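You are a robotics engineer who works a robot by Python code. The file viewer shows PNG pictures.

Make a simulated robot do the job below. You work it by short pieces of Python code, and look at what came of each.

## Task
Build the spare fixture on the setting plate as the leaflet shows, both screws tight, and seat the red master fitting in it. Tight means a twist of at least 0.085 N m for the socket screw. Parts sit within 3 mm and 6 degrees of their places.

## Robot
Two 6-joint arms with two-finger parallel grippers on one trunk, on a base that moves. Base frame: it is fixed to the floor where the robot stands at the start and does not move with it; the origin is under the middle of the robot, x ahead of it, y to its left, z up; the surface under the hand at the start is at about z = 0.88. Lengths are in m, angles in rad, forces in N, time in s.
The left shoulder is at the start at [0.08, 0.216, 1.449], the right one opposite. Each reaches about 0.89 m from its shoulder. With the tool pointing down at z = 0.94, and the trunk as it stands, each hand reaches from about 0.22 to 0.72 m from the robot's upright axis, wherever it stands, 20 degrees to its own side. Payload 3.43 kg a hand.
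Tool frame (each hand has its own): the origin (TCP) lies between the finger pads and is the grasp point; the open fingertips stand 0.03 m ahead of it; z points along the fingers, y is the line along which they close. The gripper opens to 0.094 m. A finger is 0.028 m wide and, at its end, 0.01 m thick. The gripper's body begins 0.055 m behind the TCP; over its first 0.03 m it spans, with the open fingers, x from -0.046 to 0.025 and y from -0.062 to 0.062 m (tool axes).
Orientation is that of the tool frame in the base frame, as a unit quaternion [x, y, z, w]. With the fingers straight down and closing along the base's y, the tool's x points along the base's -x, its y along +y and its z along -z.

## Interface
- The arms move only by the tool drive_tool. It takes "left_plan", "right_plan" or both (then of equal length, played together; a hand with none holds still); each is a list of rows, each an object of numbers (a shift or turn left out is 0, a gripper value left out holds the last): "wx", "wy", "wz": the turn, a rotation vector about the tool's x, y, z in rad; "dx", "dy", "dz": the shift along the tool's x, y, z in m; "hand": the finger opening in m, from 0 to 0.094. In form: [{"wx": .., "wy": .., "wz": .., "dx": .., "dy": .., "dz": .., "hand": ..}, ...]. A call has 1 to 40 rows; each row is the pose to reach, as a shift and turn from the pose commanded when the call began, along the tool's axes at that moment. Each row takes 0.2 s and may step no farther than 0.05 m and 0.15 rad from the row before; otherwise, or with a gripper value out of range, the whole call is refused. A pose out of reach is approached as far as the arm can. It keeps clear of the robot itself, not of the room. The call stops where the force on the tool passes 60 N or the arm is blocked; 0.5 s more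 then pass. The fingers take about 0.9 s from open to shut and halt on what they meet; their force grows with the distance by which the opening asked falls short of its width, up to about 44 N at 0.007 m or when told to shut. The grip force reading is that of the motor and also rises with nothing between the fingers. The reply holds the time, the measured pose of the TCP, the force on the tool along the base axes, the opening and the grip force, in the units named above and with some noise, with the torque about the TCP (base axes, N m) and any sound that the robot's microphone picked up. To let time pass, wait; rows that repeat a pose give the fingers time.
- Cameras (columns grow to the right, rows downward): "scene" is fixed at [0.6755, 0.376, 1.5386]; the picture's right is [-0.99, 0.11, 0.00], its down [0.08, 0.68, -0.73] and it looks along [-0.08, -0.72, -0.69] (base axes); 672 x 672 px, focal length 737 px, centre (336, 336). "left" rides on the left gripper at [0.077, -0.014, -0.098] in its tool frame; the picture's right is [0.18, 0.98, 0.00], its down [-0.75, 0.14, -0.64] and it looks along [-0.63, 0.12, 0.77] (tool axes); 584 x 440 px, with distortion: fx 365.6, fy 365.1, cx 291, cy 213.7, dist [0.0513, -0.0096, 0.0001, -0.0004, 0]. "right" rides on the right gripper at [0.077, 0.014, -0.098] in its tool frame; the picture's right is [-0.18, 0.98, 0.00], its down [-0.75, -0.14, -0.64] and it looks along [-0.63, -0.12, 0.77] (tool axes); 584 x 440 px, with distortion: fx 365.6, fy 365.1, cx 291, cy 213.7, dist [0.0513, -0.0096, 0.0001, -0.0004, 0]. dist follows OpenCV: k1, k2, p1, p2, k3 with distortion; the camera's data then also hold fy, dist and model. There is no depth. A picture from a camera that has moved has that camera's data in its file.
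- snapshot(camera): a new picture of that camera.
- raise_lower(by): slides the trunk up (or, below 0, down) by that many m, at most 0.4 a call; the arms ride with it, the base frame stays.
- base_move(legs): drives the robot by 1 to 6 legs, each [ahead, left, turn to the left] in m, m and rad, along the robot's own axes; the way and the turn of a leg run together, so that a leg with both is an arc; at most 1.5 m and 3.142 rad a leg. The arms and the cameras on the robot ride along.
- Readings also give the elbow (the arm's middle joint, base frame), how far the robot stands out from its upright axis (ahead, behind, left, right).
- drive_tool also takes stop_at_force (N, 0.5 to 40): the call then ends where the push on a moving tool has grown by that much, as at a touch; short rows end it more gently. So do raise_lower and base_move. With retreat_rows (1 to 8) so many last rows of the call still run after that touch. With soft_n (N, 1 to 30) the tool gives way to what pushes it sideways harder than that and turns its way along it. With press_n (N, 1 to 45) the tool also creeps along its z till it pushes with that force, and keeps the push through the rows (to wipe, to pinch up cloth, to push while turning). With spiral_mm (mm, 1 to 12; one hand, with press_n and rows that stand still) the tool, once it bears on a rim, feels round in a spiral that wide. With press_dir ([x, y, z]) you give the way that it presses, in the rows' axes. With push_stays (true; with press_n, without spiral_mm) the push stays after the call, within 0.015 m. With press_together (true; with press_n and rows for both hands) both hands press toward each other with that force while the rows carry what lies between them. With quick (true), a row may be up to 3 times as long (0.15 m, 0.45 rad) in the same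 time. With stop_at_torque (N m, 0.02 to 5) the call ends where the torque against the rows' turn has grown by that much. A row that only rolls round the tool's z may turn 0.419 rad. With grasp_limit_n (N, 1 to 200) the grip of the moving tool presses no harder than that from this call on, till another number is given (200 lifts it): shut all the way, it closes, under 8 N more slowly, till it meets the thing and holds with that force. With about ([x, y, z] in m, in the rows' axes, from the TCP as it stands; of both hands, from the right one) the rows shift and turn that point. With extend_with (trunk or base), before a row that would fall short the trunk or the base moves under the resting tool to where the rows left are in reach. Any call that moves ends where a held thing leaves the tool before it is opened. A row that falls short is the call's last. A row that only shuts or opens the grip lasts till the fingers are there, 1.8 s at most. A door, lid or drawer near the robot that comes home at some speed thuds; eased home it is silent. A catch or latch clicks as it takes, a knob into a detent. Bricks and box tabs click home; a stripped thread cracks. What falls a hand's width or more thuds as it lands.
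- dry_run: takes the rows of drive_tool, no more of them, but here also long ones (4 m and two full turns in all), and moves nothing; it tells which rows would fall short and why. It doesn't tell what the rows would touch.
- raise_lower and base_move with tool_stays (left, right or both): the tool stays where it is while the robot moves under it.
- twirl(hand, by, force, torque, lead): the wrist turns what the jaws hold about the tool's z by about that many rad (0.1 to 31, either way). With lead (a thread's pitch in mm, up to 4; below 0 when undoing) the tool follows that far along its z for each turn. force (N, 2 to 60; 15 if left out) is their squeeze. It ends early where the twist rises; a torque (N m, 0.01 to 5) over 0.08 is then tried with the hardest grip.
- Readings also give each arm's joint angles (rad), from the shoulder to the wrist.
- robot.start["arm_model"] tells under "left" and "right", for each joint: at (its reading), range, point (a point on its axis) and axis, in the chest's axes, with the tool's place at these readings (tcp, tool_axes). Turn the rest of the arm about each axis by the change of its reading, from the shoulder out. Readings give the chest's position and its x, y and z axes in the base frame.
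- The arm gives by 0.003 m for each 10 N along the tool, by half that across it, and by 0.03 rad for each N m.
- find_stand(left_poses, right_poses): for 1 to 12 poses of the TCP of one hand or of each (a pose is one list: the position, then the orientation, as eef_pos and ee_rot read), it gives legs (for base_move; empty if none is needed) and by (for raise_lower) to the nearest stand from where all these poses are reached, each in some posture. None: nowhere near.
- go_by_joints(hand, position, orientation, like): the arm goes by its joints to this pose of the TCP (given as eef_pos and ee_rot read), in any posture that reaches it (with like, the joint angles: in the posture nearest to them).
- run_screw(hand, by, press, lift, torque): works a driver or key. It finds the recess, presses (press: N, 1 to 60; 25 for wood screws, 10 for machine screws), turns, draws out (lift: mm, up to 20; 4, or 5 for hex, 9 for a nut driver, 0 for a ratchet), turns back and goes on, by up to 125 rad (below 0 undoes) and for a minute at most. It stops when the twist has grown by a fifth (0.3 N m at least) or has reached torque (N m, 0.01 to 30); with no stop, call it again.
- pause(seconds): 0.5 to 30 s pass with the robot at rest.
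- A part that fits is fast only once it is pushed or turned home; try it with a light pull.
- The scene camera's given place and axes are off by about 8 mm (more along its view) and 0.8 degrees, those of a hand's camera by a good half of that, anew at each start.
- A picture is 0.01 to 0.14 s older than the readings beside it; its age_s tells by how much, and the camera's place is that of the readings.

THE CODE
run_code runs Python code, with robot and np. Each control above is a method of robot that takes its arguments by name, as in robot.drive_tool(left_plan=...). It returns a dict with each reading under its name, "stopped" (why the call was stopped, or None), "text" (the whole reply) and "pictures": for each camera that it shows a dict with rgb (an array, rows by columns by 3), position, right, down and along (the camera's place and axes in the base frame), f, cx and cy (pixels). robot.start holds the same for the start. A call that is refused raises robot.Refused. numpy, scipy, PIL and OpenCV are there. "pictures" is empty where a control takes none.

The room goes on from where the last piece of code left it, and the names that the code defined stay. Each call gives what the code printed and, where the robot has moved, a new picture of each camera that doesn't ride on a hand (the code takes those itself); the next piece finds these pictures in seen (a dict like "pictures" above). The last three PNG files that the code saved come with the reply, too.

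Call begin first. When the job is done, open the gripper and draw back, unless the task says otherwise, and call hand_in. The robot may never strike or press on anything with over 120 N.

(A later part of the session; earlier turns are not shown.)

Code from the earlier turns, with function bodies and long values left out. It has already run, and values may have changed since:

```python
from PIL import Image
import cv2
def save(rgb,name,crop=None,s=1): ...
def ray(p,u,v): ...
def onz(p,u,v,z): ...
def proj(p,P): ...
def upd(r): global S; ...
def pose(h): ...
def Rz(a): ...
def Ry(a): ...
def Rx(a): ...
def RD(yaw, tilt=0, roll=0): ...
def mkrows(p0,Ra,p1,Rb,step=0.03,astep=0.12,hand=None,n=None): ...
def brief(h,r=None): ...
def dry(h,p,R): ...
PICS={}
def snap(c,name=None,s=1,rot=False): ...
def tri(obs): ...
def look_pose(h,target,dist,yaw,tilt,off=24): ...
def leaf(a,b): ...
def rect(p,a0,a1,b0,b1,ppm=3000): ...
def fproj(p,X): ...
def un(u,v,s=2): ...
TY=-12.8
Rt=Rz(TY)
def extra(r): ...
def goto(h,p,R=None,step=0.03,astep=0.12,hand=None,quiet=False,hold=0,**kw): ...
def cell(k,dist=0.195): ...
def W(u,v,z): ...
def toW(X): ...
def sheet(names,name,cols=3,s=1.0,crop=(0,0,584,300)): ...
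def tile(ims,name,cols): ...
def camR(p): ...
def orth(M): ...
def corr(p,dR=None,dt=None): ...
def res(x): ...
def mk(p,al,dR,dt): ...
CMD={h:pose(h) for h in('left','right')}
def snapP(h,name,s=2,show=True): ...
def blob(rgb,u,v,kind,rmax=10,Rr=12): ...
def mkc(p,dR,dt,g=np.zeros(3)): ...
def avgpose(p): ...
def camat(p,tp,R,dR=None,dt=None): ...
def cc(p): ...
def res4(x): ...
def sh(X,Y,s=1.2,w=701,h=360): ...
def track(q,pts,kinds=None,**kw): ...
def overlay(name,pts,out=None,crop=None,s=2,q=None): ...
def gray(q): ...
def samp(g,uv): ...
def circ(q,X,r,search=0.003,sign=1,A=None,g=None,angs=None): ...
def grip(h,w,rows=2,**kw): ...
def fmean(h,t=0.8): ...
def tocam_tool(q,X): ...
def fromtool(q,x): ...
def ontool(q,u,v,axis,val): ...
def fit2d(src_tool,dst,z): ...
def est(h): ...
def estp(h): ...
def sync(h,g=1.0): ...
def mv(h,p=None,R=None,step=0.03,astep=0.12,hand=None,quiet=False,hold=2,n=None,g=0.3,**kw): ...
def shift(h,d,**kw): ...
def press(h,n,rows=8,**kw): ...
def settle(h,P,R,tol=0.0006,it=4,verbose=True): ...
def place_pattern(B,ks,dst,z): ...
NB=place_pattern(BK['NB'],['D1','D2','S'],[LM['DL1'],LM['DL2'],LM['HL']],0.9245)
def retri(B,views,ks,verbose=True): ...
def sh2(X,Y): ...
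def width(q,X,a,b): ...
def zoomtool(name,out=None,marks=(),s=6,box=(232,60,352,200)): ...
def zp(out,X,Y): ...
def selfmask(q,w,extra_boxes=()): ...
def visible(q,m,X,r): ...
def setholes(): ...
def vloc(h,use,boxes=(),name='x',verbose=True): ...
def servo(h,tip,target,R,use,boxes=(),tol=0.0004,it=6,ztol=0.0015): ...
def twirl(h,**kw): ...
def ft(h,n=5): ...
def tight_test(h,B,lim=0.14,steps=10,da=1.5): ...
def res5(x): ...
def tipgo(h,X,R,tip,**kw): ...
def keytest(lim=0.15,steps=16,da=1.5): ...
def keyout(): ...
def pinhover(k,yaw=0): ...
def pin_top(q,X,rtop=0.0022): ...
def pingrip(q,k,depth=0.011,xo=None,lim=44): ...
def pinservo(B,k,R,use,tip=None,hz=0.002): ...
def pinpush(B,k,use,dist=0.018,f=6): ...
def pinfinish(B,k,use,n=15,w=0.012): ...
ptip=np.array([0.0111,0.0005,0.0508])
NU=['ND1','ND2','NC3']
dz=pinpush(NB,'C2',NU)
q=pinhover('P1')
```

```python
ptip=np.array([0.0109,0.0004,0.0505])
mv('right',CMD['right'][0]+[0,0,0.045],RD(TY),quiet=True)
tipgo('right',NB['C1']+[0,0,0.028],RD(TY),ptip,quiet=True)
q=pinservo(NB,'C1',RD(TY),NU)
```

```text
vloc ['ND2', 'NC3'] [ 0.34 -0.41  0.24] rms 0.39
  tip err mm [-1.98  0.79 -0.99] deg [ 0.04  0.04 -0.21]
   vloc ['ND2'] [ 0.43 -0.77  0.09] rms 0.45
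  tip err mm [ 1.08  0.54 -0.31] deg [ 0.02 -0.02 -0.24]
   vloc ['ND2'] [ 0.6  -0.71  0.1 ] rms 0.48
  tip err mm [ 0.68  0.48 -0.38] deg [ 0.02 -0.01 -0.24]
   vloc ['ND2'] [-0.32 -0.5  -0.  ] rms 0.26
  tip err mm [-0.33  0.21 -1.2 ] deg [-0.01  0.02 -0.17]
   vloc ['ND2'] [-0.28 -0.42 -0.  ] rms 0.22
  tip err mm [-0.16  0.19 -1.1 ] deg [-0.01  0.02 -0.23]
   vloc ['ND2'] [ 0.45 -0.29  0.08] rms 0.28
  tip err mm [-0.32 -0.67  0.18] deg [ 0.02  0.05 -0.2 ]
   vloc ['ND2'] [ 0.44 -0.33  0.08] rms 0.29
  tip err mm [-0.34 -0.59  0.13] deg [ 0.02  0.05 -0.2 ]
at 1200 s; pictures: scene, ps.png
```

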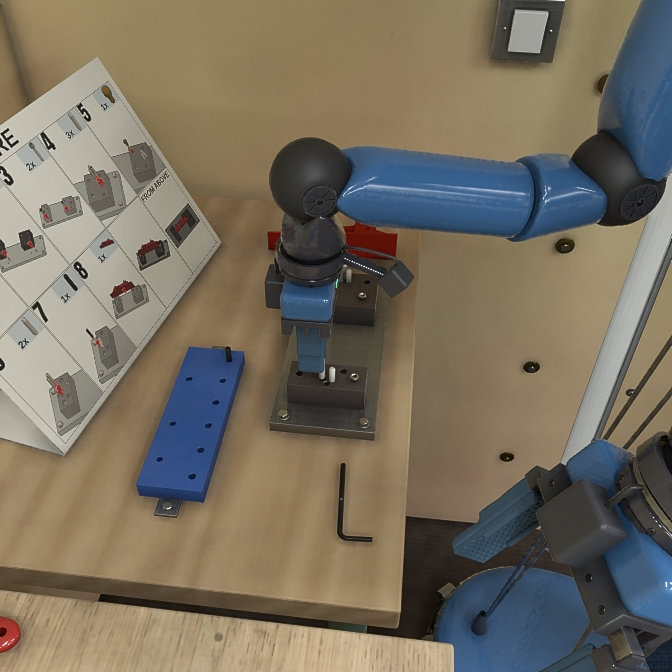

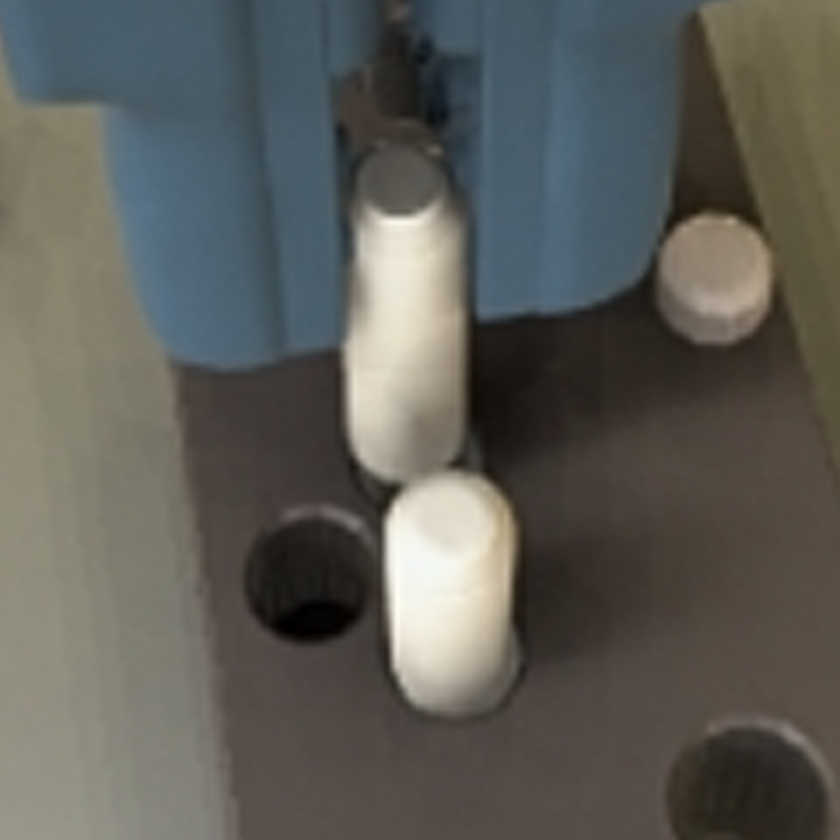

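```python
mv('right',CMD['right'][0]+W(-0.0002,-0.0004,0),g=0,quiet=True)
dz=pinpush(NB,'C1',NU)
if dz<-0.012:
    pinfinish(NB,'C1',NU)
    mv('right',CMD['right'][0]+[0,0,0.012],quiet=True)
    XO=0.0116
    q=pinhover('PK')
```

```text
right t=1208.2 p [ 0.6227 -0.2126  0.9605] ypr [-12.74   0.     0.  ] F [-1.4, 3.6, 0.6] T [0.14, 0.01, 0.0] w 0.0054 gf 27.2 stop: stopped in row 35 (right hand): the force on the tool changed by as much as was asked; the commanded pose now lies on the row's line, as far along as the tool got
   >> stopped in row 35 (right hand): the force on the tool changed by as much as was asked; the commanded pose now lies on the row's line, as far along as the tool got
   vloc ['ND2'] [ 0.4  -0.53  0.09] rms 0.34
F [0.29 2.8  0.45] tip rel hole [  0.7149  -0.6396 -14.6574]
right t=1210.8 p [ 0.6228 -0.2125  0.9604] ypr [-12.63   0.     0.  ] F [-1.3, 0.8, 14.7] T [0.09, 0.19, -0.03] w 0.0054 gf 28.0 stop: None
pressed: tip rel hole [  0.6703  -0.5934 -14.7319]
right t=1212.7 p [ 0.6232 -0.2125  0.9603] ypr [-12.63   0.47   0.06] F [-0.2, -0.6, -0.2] T [0.01, -0.03, 0.0] w 0.0126 gf 0.1 stop: None
at 1220 s; pictures: scene, pi.png, pf.png, ph.png
```

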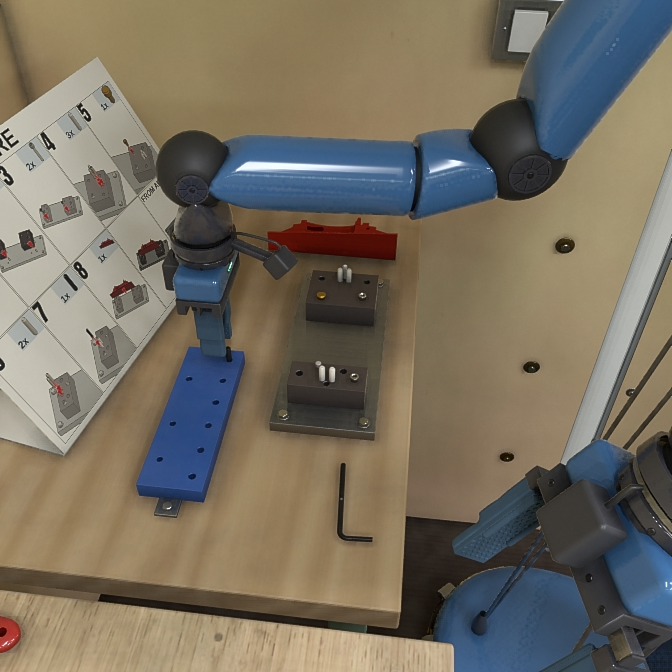

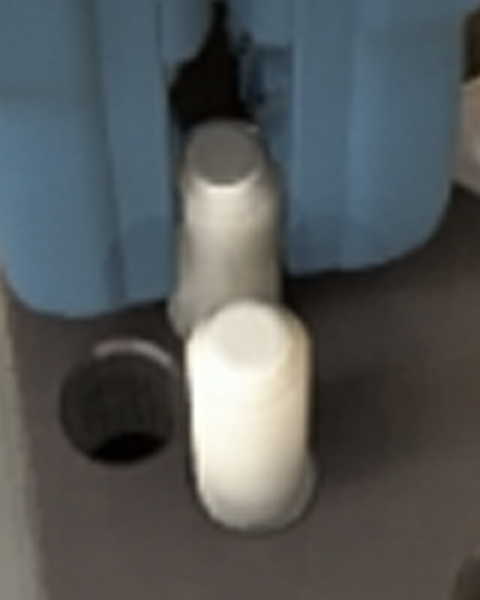

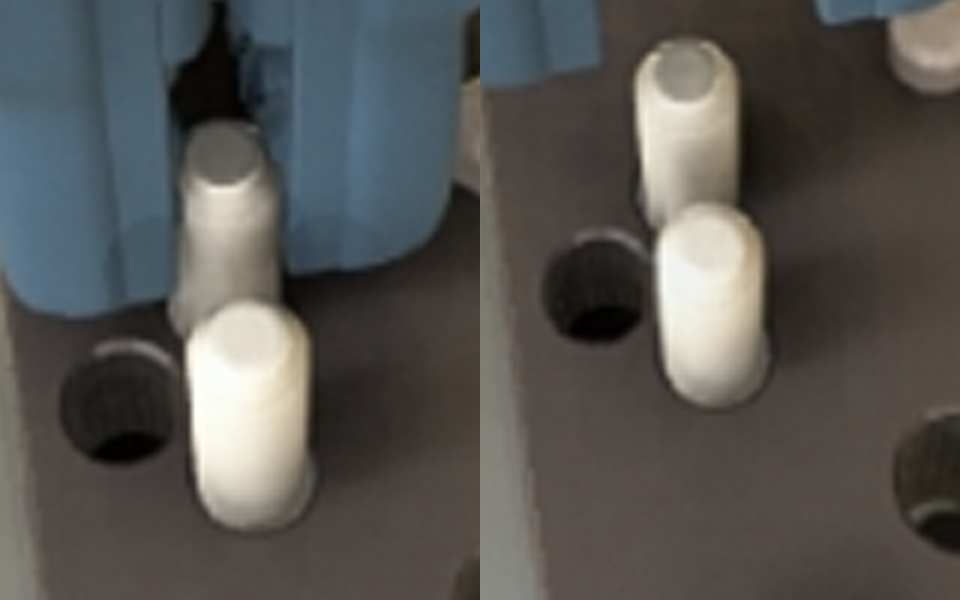

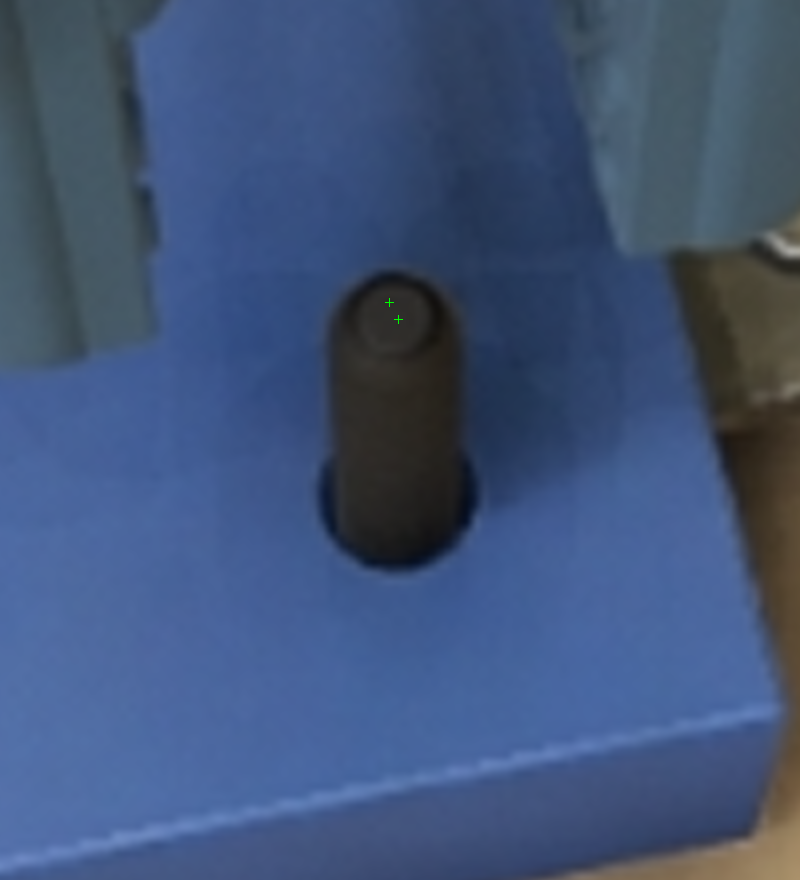

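```python
print(toW(onz(q,*zp('ph',394,316),0.9208)))
x=pingrip(q,'PK',lim=35)
```

```text
[ 0.7636 -0.1094  0.9208]
pin [ 0.7636 -0.11    0.9208] in tool [12.3356 -0.6491 34.1172] width px 16.57777777777778
  in tool [11.42  0.27 19.74] w 18.4
right t=1223.7 p [ 0.7309 -0.2789  0.9405] ypr [-12.86  -0.01  -0.11] F [1.4, 0.2, 0.0] T [-0.02, 0.03, -0.01] w 0.0051 gf 38.3 stop: None
right t=1226.6 p [ 0.7301 -0.2781  0.9618] ypr [-12.86  -0.01  -0.11] F [-0.1, 0.3, 0.6] T [-0.01, 0.03, 0.03] w 0.0051 gf 38.4 stop: None
at 1227 s; pictures: scene, pg.png, pl.png, pgl.png
```

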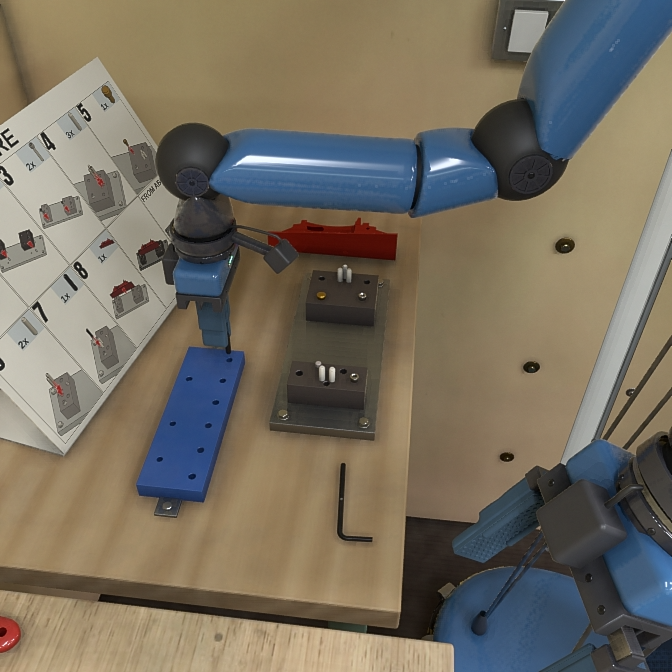

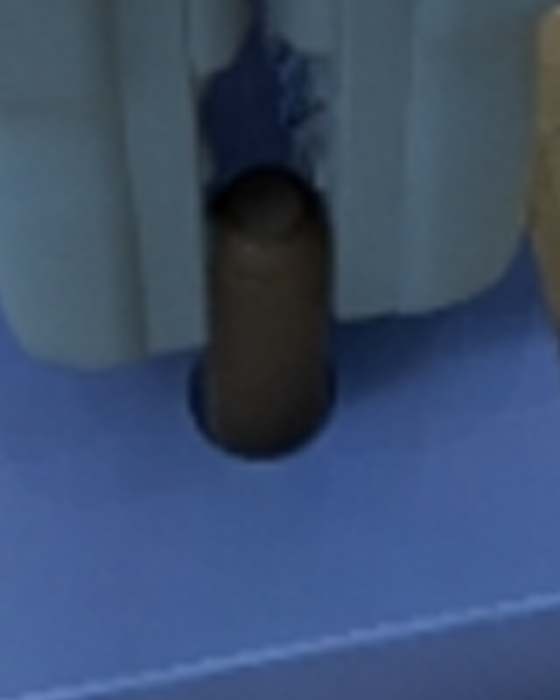

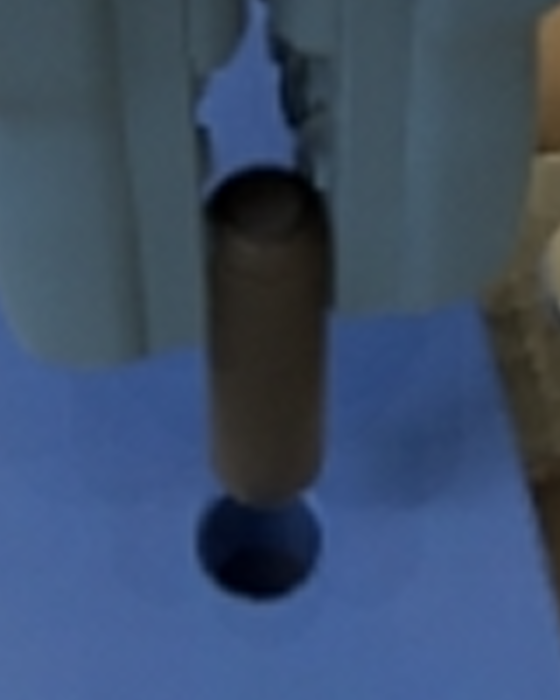

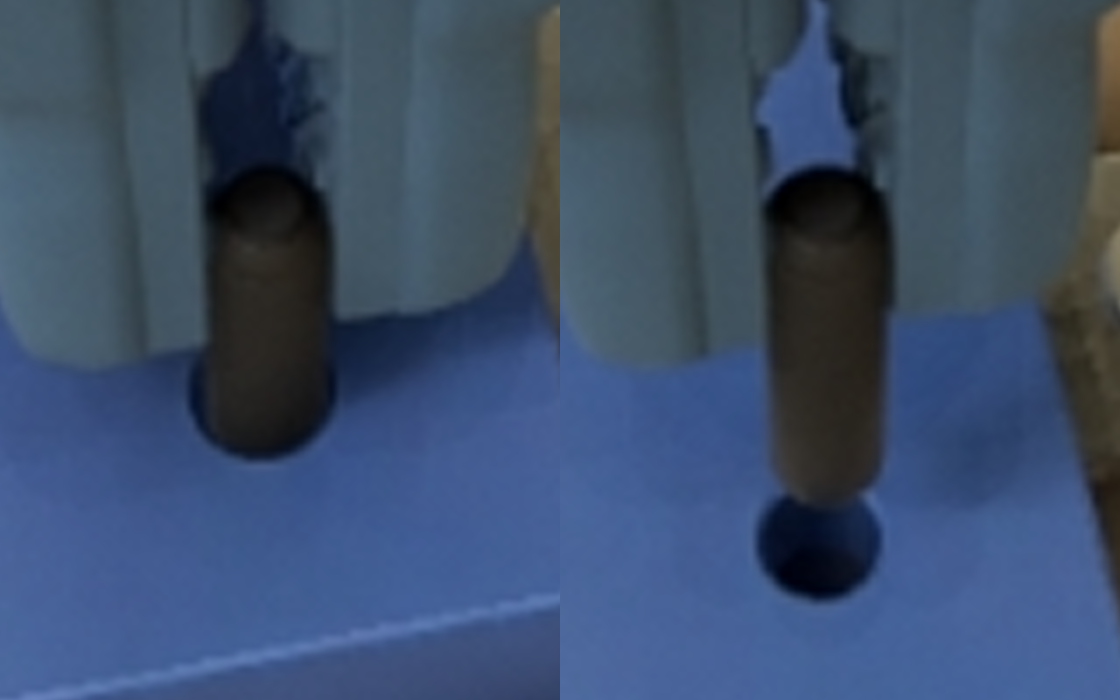

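```python
ptip=np.array([0.0120,0.0004,0.0512])
mv('right',CMD['right'][0]+[0,0,0.05],RD(TY),quiet=True)
tipgo('right',NB['C3']+W(0.03,0.0,0.035),RD(TY+60),ptip,quiet=True)
tipgo('right',NB['C3']+[0,0,0.028],RD(TY+90),ptip,quiet=True)
NU=['ND1','ND2']
q=pinservo(NB,'C3',RD(TY+90),NU)
```

```text
vloc ['ND1', 'ND2'] [ 0.73 -0.14 -0.1 ] rms 0.38
  tip err mm [-1.18  0.23 -0.66] deg [-0.1  -0.03  0.14]
   vloc ['ND1', 'ND2'] [ 0.47 -0.51 -0.41] rms 0.44
  tip err mm [ 0.38  0.4  -0.29] deg [-0.11  0.03  0.18]
   vloc ['ND1', 'ND2'] [ 0.65 -0.46 -0.09] rms 0.37
  tip err mm [ 0.36  0.43 -1.13] deg [-0.13  0.02  0.18]
   vloc ['ND1', 'ND2'] [-0.59 -0.7   0.02] rms 0.42
  tip err mm [ 0.17 -0.79  0.29] deg [-0.06 -0.02  0.17]
   vloc ['ND1', 'ND2'] [-0.62 -0.66  0.03] rms 0.41
  tip err mm [ 0.28 -0.71  0.29] deg [-0.06 -0.02  0.17]
   vloc ['ND1', 'ND2'] [0.5  0.33 0.04] rms 0.27
  tip err mm [-0.95  0.31  0.49] deg [-0.11 -0.03  0.17]
   vloc ['ND1', 'ND2'] [ 0.08 -0.7  -0.25] rms 0.32
  tip err mm [ 0.04  0.32 -0.62] deg [-0.13  0.03  0.15]
at 1237 s; pictures: scene, ps.png
```

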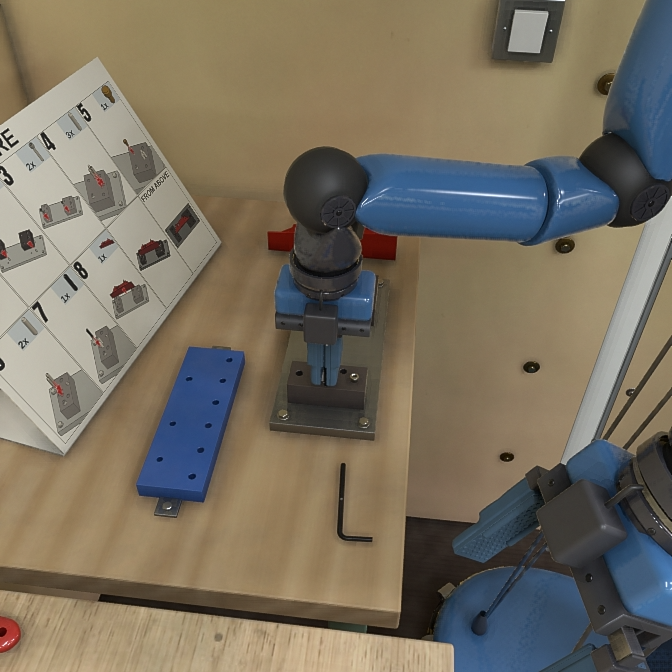

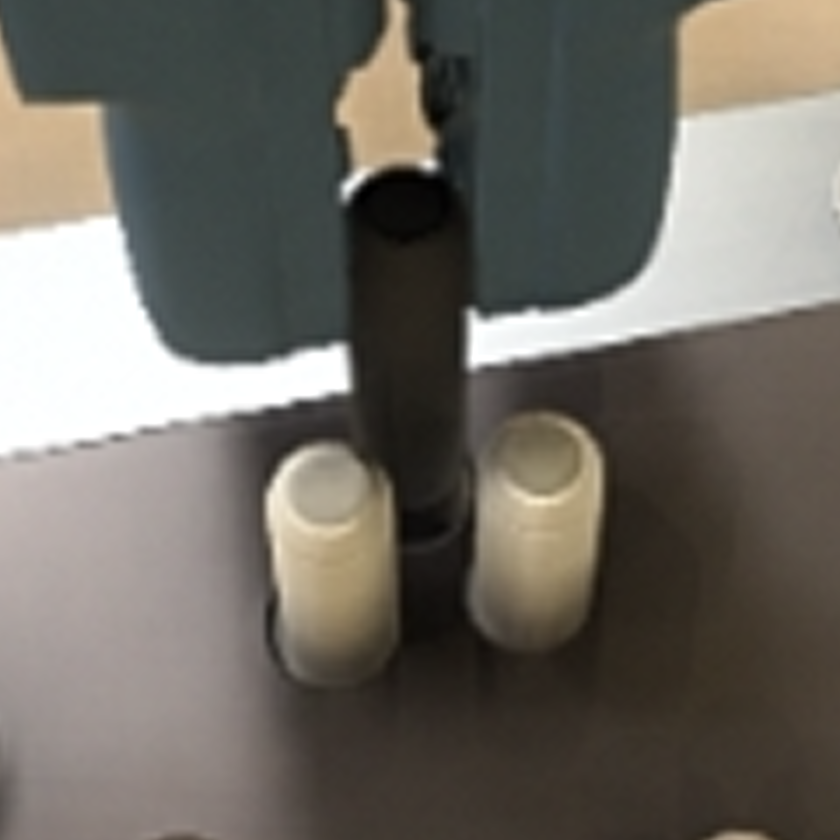

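```python
dz=pinpush(NB,'C3',NU,dist=0.019)
```

```text
right t=1245.7 p [ 0.6107 -0.1898  0.9631] ypr [77.02 -0.23  0.11] F [-0.4, 1.3, 0.0] T [0.04, 0.0, 0.01] w 0.0051 gf 38.5 stop: stopped in row 39 (right hand): the force on the tool changed by as much as was asked; the commanded pose now lies on the row's line, as far along as the tool got
   >> stopped in row 39 (right hand): the force on the tool changed by as much as was asked; the commanded pose now lies on the row's line, as far along as the tool got
   vloc ['ND1', 'ND2'] [-0.3  -0.87 -0.87] rms 0.72
F [0.22 2.72 1.12] tip rel hole [ -0.1623  -0.3736 -14.2733]
at 1246 s; pictures: scene, pi.png
```

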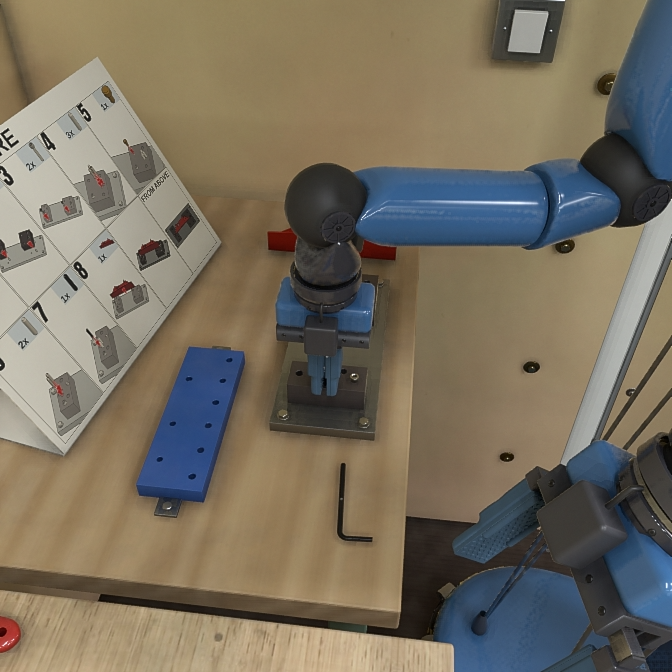

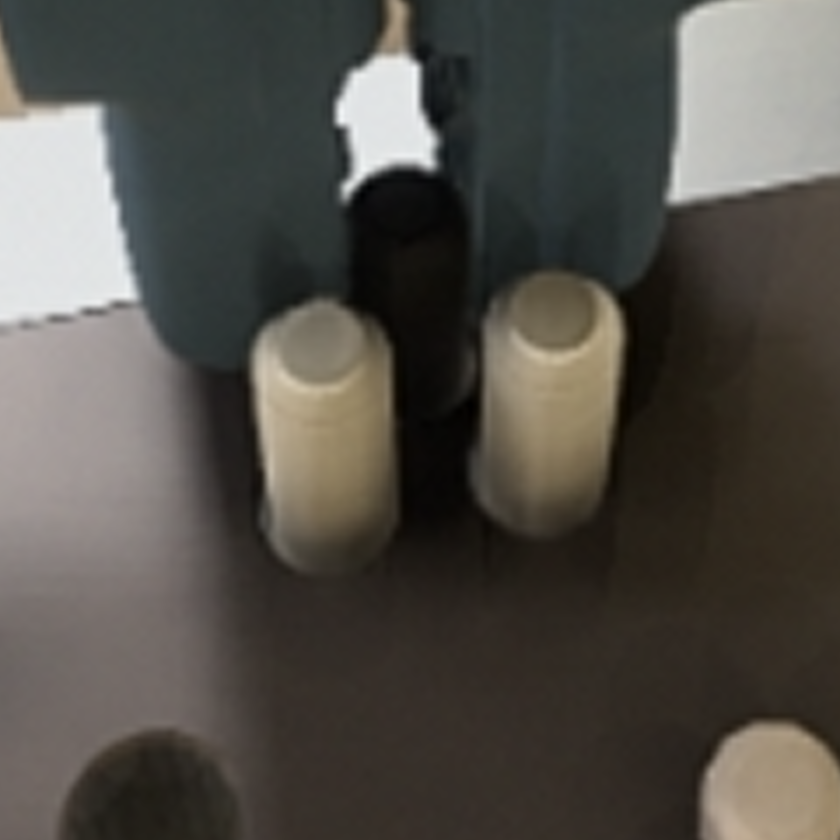

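```python
pinfinish(NB,'C3',NU,n=20)
mv('right',CMD['right'][0]+[0,0,0.025],quiet=True,hand=0.094)
mv('right',W(0.63,-0.2,1.02),RD(TY+10),quiet=True)
views=dict(q0=(0.62,-0.36,1.02,0),q1=(0.63,-0.345,1.02,-90),q2=(0.58,-0.35,1.0,-90),q3=(0.68,-0.35,1.0,-90),q4=(0.66,-0.36,1.0,-150),q5=(0.57,-0.36,1.0,-10))
for n,(u,v,z,yaw) in views.items():
    mv('right',W(u,v,z),RD(TY+yaw),hold=3,astep=0.14,quiet=True,hand=0.094);snapP('right',n,show=False)
sheet(list(views)[:3],'sh1',1,2,crop=(0,0,584,240));sheet(list(views)[3:],'sh2',1,2,crop=(0,0,584,240))
```

```text
right t=1248.2 p [ 0.6111 -0.1895  0.9629] ypr [76.93  0.23 -0.11] F [-2.2, 1.3, 20.0] T [-0.19, 0.13, -0.02] w 0.0051 gf 38.9 stop: None
pressed: tip rel hole [  0.3507  -0.4748 -13.9714]
right t=1250.0 p [ 0.6111 -0.1892  0.9616] ypr [77.09  0.13  0.39] F [0.2, 0.0, 0.0] T [0.02, 0.0, 0.0] w 0.0124 gf 0.1 stop: None
at 1271 s; pictures: scene, pf.png, sh1.png, sh2.png
```

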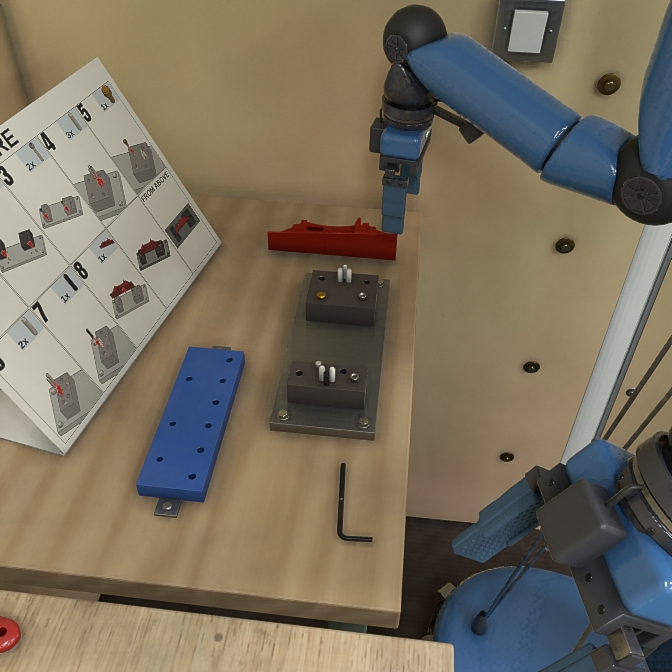

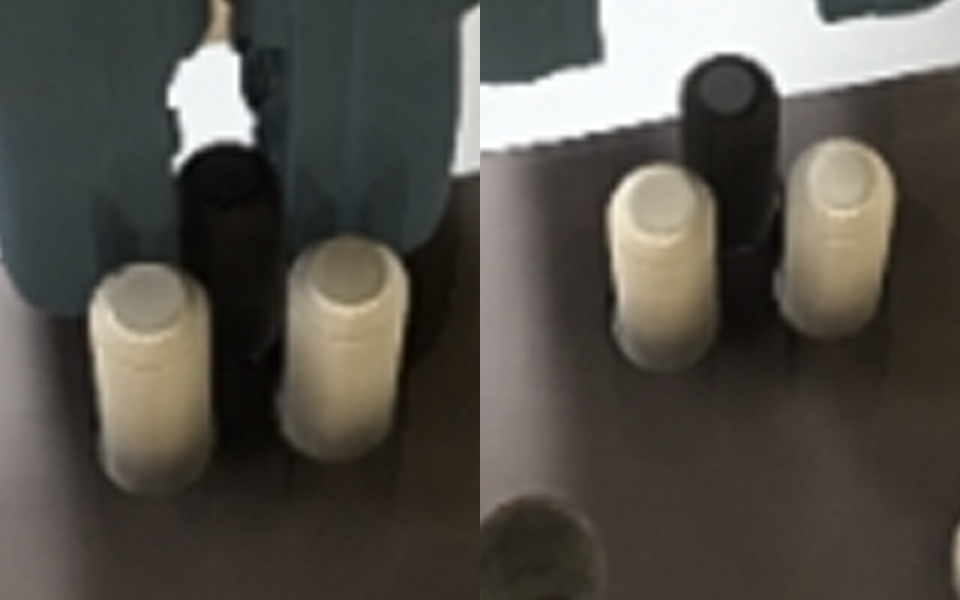

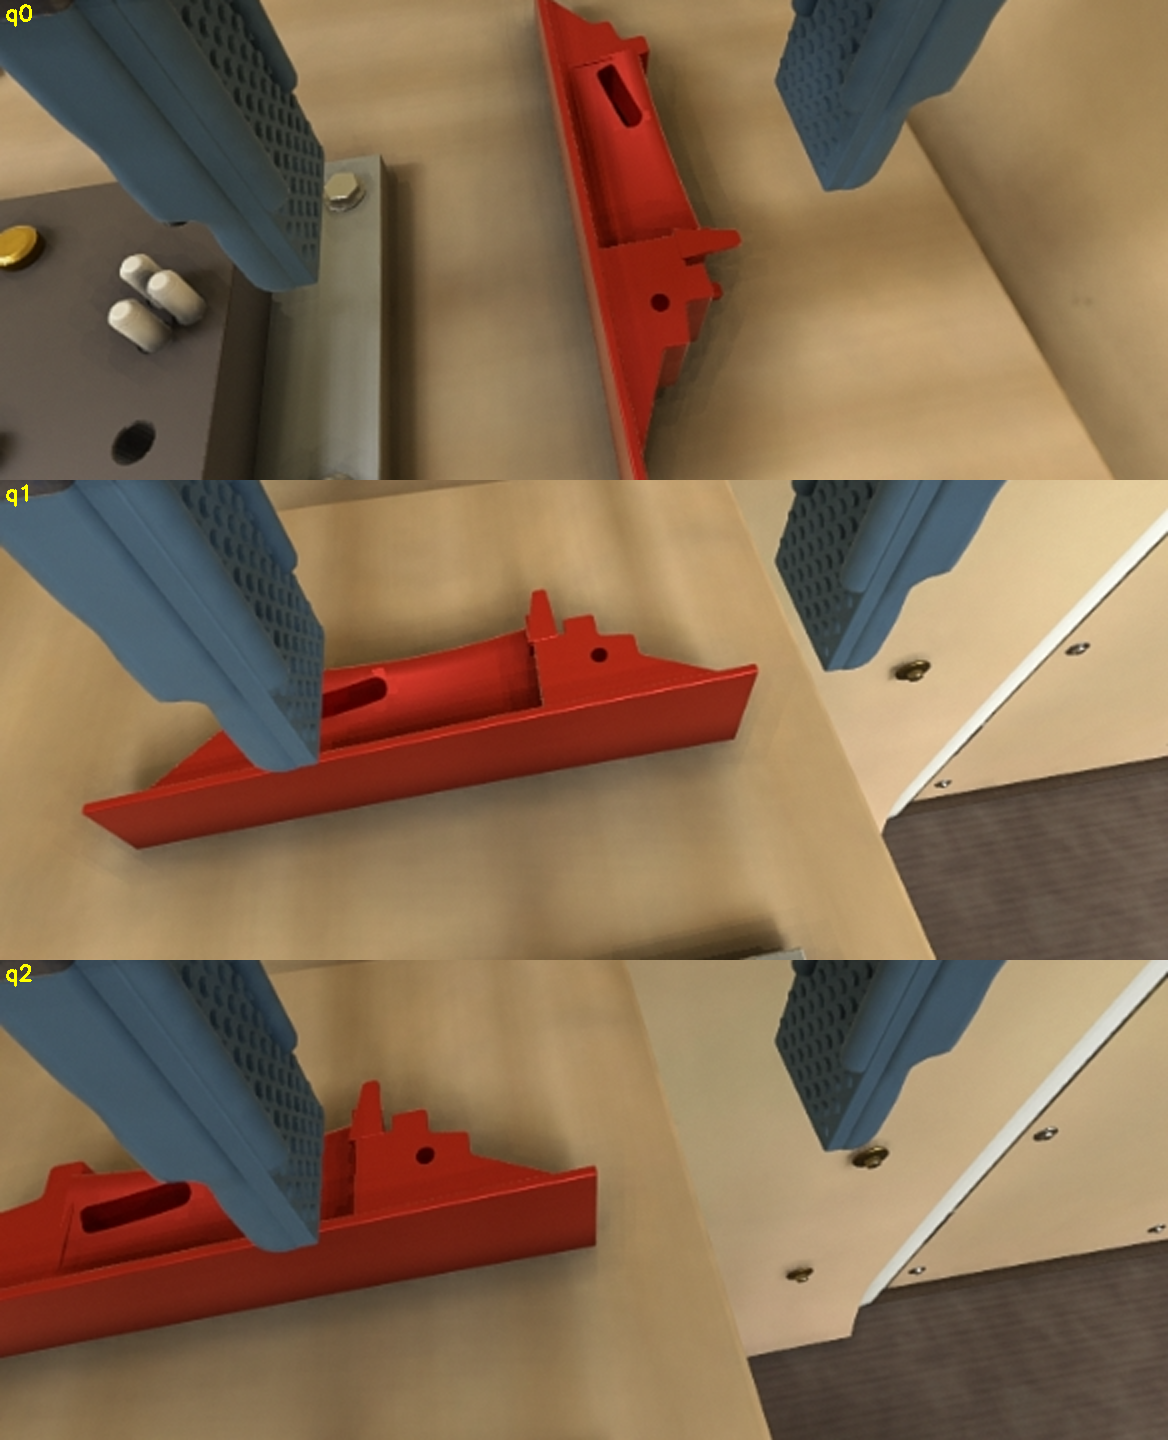

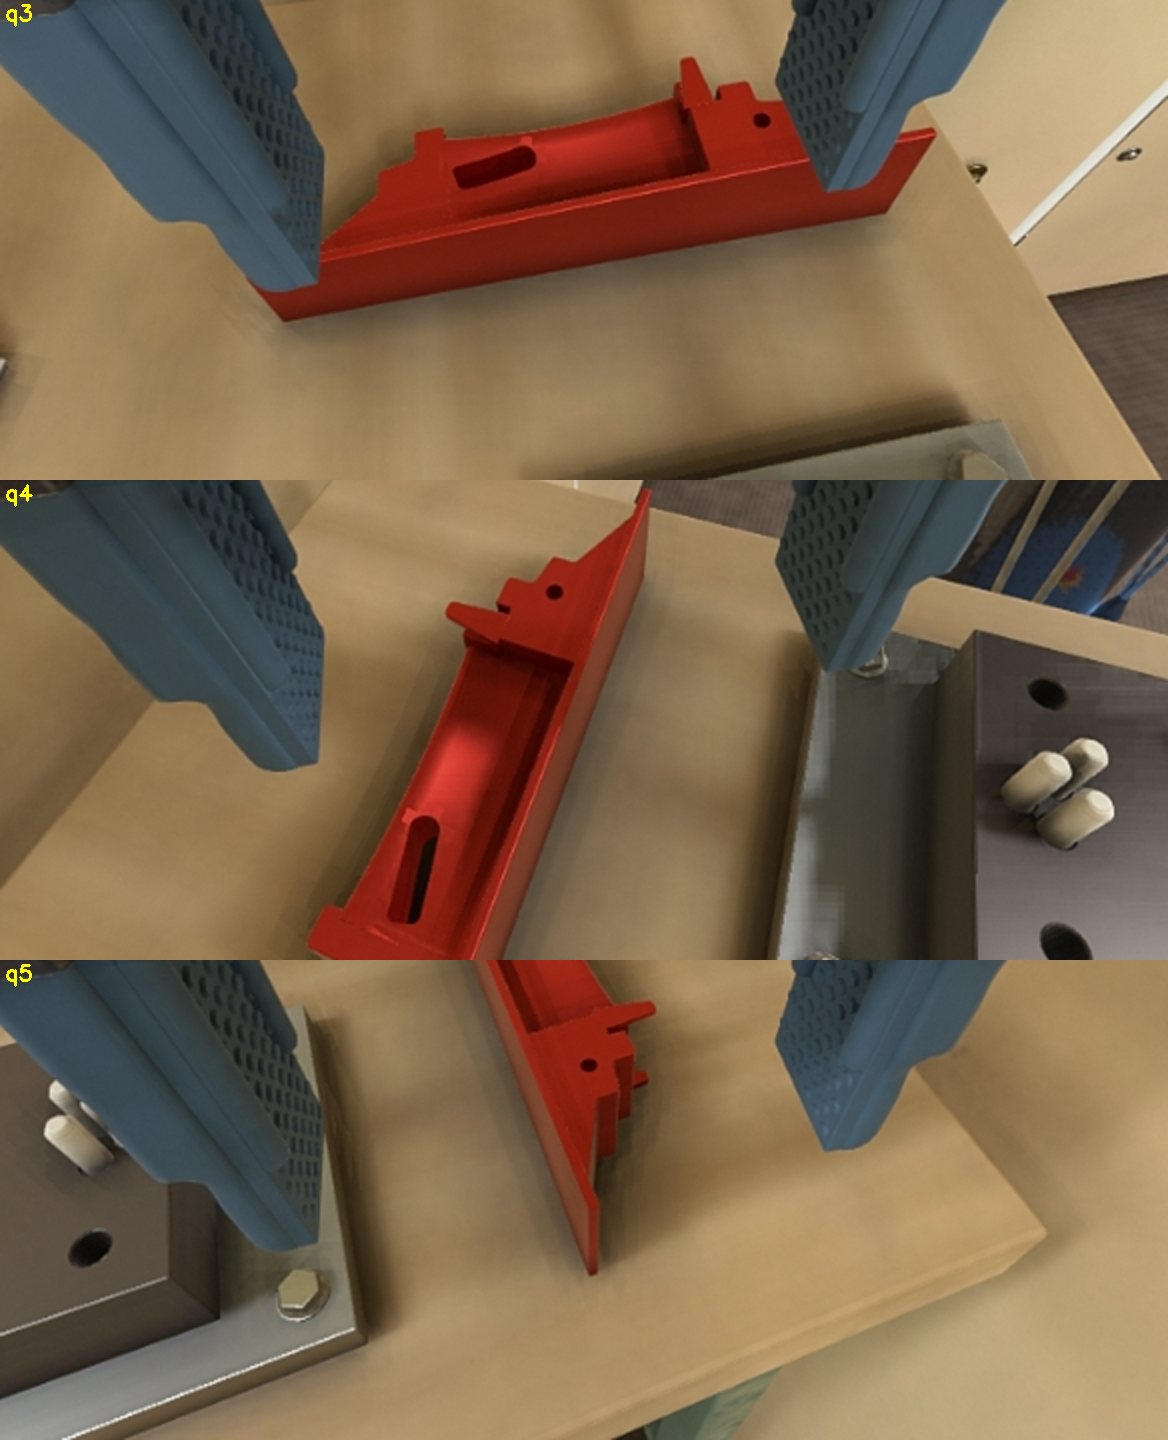

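```python
pk=dict(TR=dict(q1=(757,669),q2=(596,1171),q3=(935,132),q4=(650,492),q5=(589,1204)),BR=dict(q1=(735,739),q2=(595,1245),q3=(886,213),q4=(643,573),q5=(590,1273)),
BL=dict(q1=(136,849),q3=(285,321)),hole=dict(q0=(660,302),q1=(599,655),q2=(425,1155),q3=(761,120),q4=(555,592),q5=(589,1065)),
horn=dict(q0=(739,238),q1=(539,591),q2=(372,1082),q3=(688,59),q4=(448,609),q5=(654,1008)),lug=dict(q2=(68,1164),q3=(429,131),q4=(316,925),q0=(647,45)),
tr=dict(q0=(599,246),q1=(541,706),q2=(354,1215),q3=(709,171),q4=(574,663),q5=(528,1032)),
slotR=dict(q0=(635,126),q1=(387,685),q2=(191,1191),q3=(536,154),q4=(428,816)),slotL=dict(q0=(604,66),q2=(83,1221),q3=(456,179),q4=(403,922)),
st1=dict(q0=(689,344),q1=(632,635),q2=(468,1133),q4=(555,558)),st2=dict(q0=(711,297),q1=(592,616),q2=(426,1110),q3=(748,82),q4=(510,578)))
FT={}
for k,d in pk.items():
    X,e=tri([(cc(n),*sh2(*xy)) for n,xy in d.items()]);FT[k]=X;print(k,toW(X),np.round(e*1000,1))
FT['TL']=None
q=cc('q1');o,d=ray(q,*sh2(84,811));fd=FT['BL']-FT['BR'];fd[2]=0;Lf=np.linalg.norm(fd);fd/=Lf;fn=np.cross([0,0,1],fd)
FT['TL']=o+d*((FT['BR']-o)@fn)/(d@fn);print('TL',toW(FT['TL']),'len',Lf,'ang',np.degrees(np.arctan2(toW(fd)[1],toW(fd)[0])))
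views=dict(t0=(0.66,-0.40,0.985,-90),t1=(0.66,-0.375,0.985,-150),t2=(0.645,-0.375,0.985,0))
for n,(u,v,z,yaw) in views.items():
    mv('right',W(u,v,z),RD(TY+yaw),hold=3,astep=0.14,quiet=True,hand=0.094);snapP('right',n,show=False)
sheet(list(views),'sh1',1,2,crop=(0,0,584,240))
```

```text
TR [ 0.5733 -0.366   0.9267] [0.5 0.4 0.1 0.6 0.5]
BR [ 0.5727 -0.3653  0.8813] [0.9 0.3 0.4 0.7 1. ]
BL [ 0.7615 -0.3662  0.8798] [0.2 0.2]
hole [ 0.6164 -0.3821  0.9212] [0.3 0.6 0.2 0.1 0.  0.3]
horn [ 0.6307 -0.4096  0.9197] [0.3 0.4 0.  0.4 0.4 0.2]
lug [ 0.7129 -0.4027  0.9129] [0.3 0.3 0.2 0.2]
tr [ 0.6357 -0.3694  0.9195] [0.3 0.2 0.6 0.2 0.1 0.4]
slotR [ 0.6822 -0.3916  0.9072] [0.3 0.5 0.5 0.2 0.5]
slotL [ 0.7061 -0.3851  0.912 ] [0.7 0.4 0.2 0. ]
st1 [ 0.6046 -0.3868  0.9209] [0.3 0.  0.1 0.2]
st2 [ 0.6155 -0.3965  0.9205] [0.1 0.4 0.1 0.2 0.3]
TL [ 0.7604 -0.3662  0.9121] len 0.1887544709602916 ang -0.26577490894214667
at 1281 s; pictures: scene, sh1.png
```

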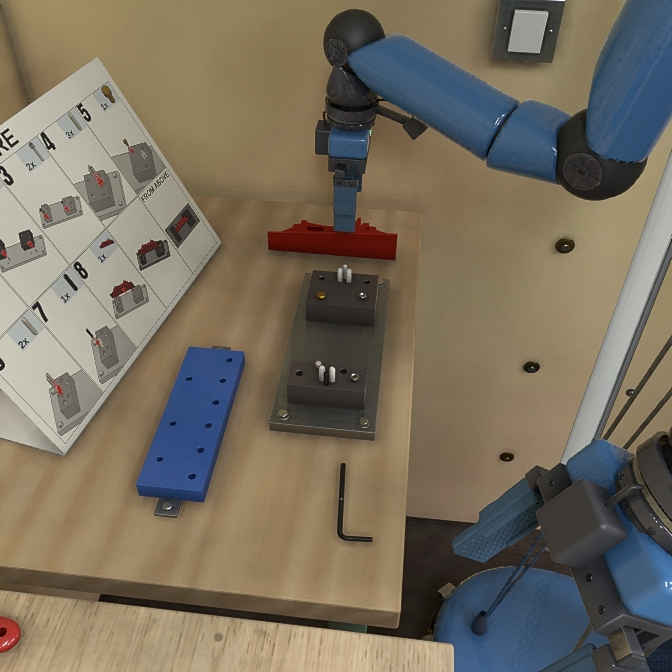

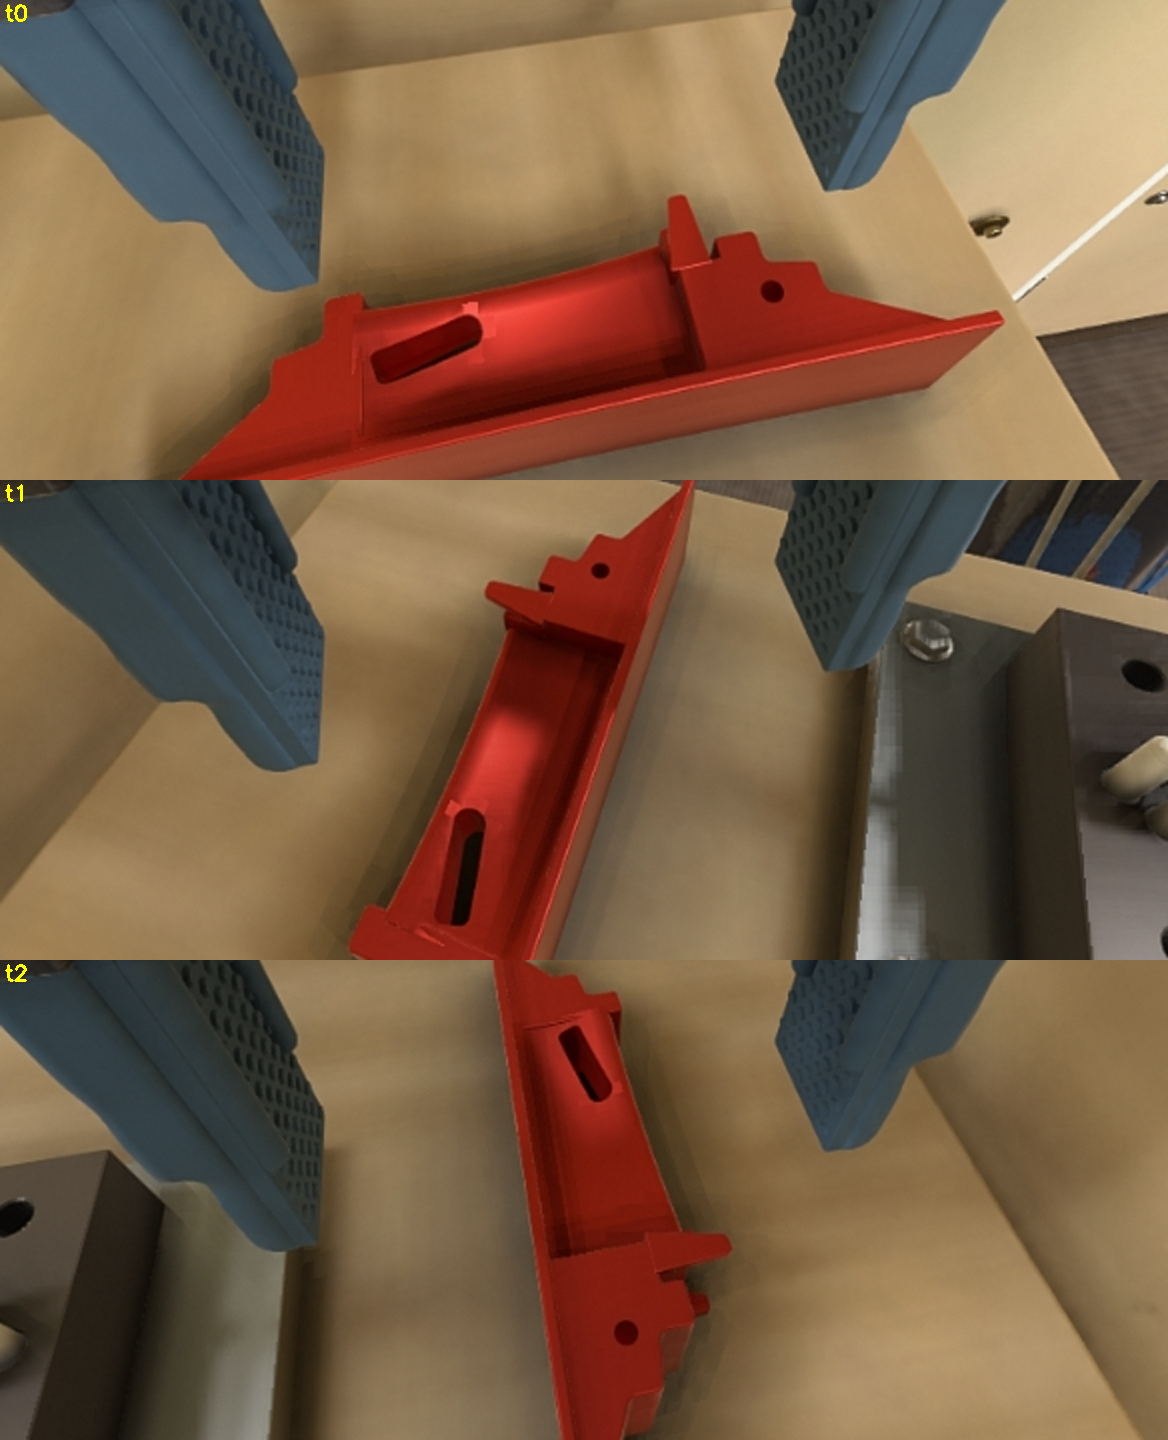

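```python
def redmask(q):
    a=q['rgb'].astype(float);return (a[...,0]-a[...,1])/(a[...,0]+a[...,1]+10)
vs=['q0','q1','q2','q3','q4','q5','t0','t1','t2']
qs=[cc(n) for n in vs];ms=[redmask(q) for q in qs];sm=[selfmask(q,0.094) for q in qs]
uu,vv,zz=np.meshgrid(np.arange(0.565,0.77,0.001),np.arange(-0.42,-0.355,0.0005),np.arange(0.880,0.932,0.001),indexing='ij')
Pw=np.stack([uu,vv,zz],-1).reshape(-1,3)@Rt.T
keep=np.ones(len(Pw),bool)
for q,m,s_ in zip(qs,ms,sm):
    uv=fproj(q,Pw);ins=(uv[:,0]>0)&(uv[:,0]<583)&(uv[:,1]>0)&(uv[:,1]<439)
    ui=np.clip(uv[:,0].round().astype(int),0,583);vi=np.clip(uv[:,1].round().astype(int),0,439)
    s2_=cv2.erode(s_,np.ones((9,9),np.uint8));mm=cv2.dilate((m>0.35).astype(np.uint8),np.ones((2,2),np.uint8))
    keep&=~(ins&(s2_[vi,ui]>0)&(mm[vi,ui]==0))
K=keep.reshape(uu.shape)
for u in np.arange(0.575,0.765,0.01):
    i=int(round((u-0.565)/0.001));row=[]
    for z in (0.885,0.895,0.903,0.908,0.913,0.918):
        j=int(round((z-0.88)/0.001));v_=vv[i,:,j][K[i,:,j]]
        row.append('%.1f..%.1f'%(v_.min()*1000,v_.max()*1000) if len(v_) else '-')
    print('%.3f'%u,row)
save(PICS['t2']['rgb'][20:260,200:360][::-1,::-1].copy(),'z',None,5)
```

```text
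0.575 ['-', '-', '-', '-', '-', '-368.5..-368.0']
0.585 ['-', '-', '-', '-370.5..-370.0', '-370.5..-369.0', '-369.5..-368.0']
0.595 ['-375.5..-373.5', '-374.0..-373.0', '-374.0..-371.0', '-374.5..-369.0', '-374.5..-368.5', '-375.5..-367.5']
0.605 ['-378.0..-374.0', '-384.5..-371.0', '-384.5..-370.0', '-384.5..-368.5', '-384.5..-367.5', '-384.5..-367.0']
0.615 ['-391.0..-374.0', '-391.0..-372.5', '-390.0..-370.5', '-392.0..-368.5', '-391.5..-367.5', '-391.5..-366.5']
0.625 ['-399.5..-373.5', '-401.0..-371.5', '-401.0..-369.5', '-400.0..-368.0', '-398.0..-367.5', '-396.5..-366.5']
0.635 ['-404.0..-372.5', '-401.5..-370.5', '-402.5..-369.5', '-402.5..-368.5', '-404.0..-367.0', '-403.0..-366.5']
0.645 ['-409.0..-372.0', '-406.0..-370.5', '-402.0..-369.0', '-400.5..-368.5', '-399.5..-367.5', '-396.5..-366.5']
0.655 ['-405.5..-372.5', '-403.5..-370.0', '-401.0..-368.5', '-400.0..-367.5', '-398.0..-367.0', '-394.5..-366.0']
0.665 ['-404.5..-373.0', '-402.5..-371.0', '-400.5..-369.5', '-399.5..-368.5', '-397.0..-367.5', '-394.5..-366.0']
0.675 ['-404.0..-373.5', '-401.5..-371.0', '-400.0..-369.5', '-398.5..-368.0', '-396.5..-367.5', '-393.5..-366.5']
0.685 ['-403.5..-374.0', '-401.0..-372.0', '-399.5..-370.0', '-398.5..-369.0', '-396.5..-368.0', '-393.0..-367.0']
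0.695 ['-403.5..-374.0', '-401.0..-371.5', '-399.5..-370.0', '-398.5..-368.5', '-397.0..-367.0', '-394.5..-366.0']
0.705 ['-403.0..-374.0', '-400.5..-371.5', '-400.0..-370.0', '-399.5..-369.0', '-398.0..-367.5', '-395.0..-366.5']
0.715 ['-402.5..-370.5', '-402.5..-369.0', '-402.0..-367.5', '-402.5..-367.0', '-401.5..-365.5', '-391.0..-365.0']
0.725 ['-405.0..-370.5', '-402.0..-368.5', '-398.0..-367.5', '-393.0..-366.0', '-391.0..-365.5', '-382.0..-366.0']
0.735 ['-401.5..-370.0', '-391.5..-368.5', '-386.5..-366.5', '-383.0..-366.0', '-378.0..-365.5', '-373.0..-365.5']
0.745 ['-390.0..-369.5', '-383.5..-368.0', '-378.0..-366.5', '-374.5..-366.0', '-369.5..-365.5', '-366.5..-366.0']
0.755 ['-381.5..-368.0', '-377.0..-367.5', '-370.5..-366.5', '-368.0..-366.5', '-368.0..-366.0', '-366.0..-365.5']
0.765 ['-377.5..-370.0', '-', '-', '-', '-', '-']
at 1281 s; pictures: z.png
```

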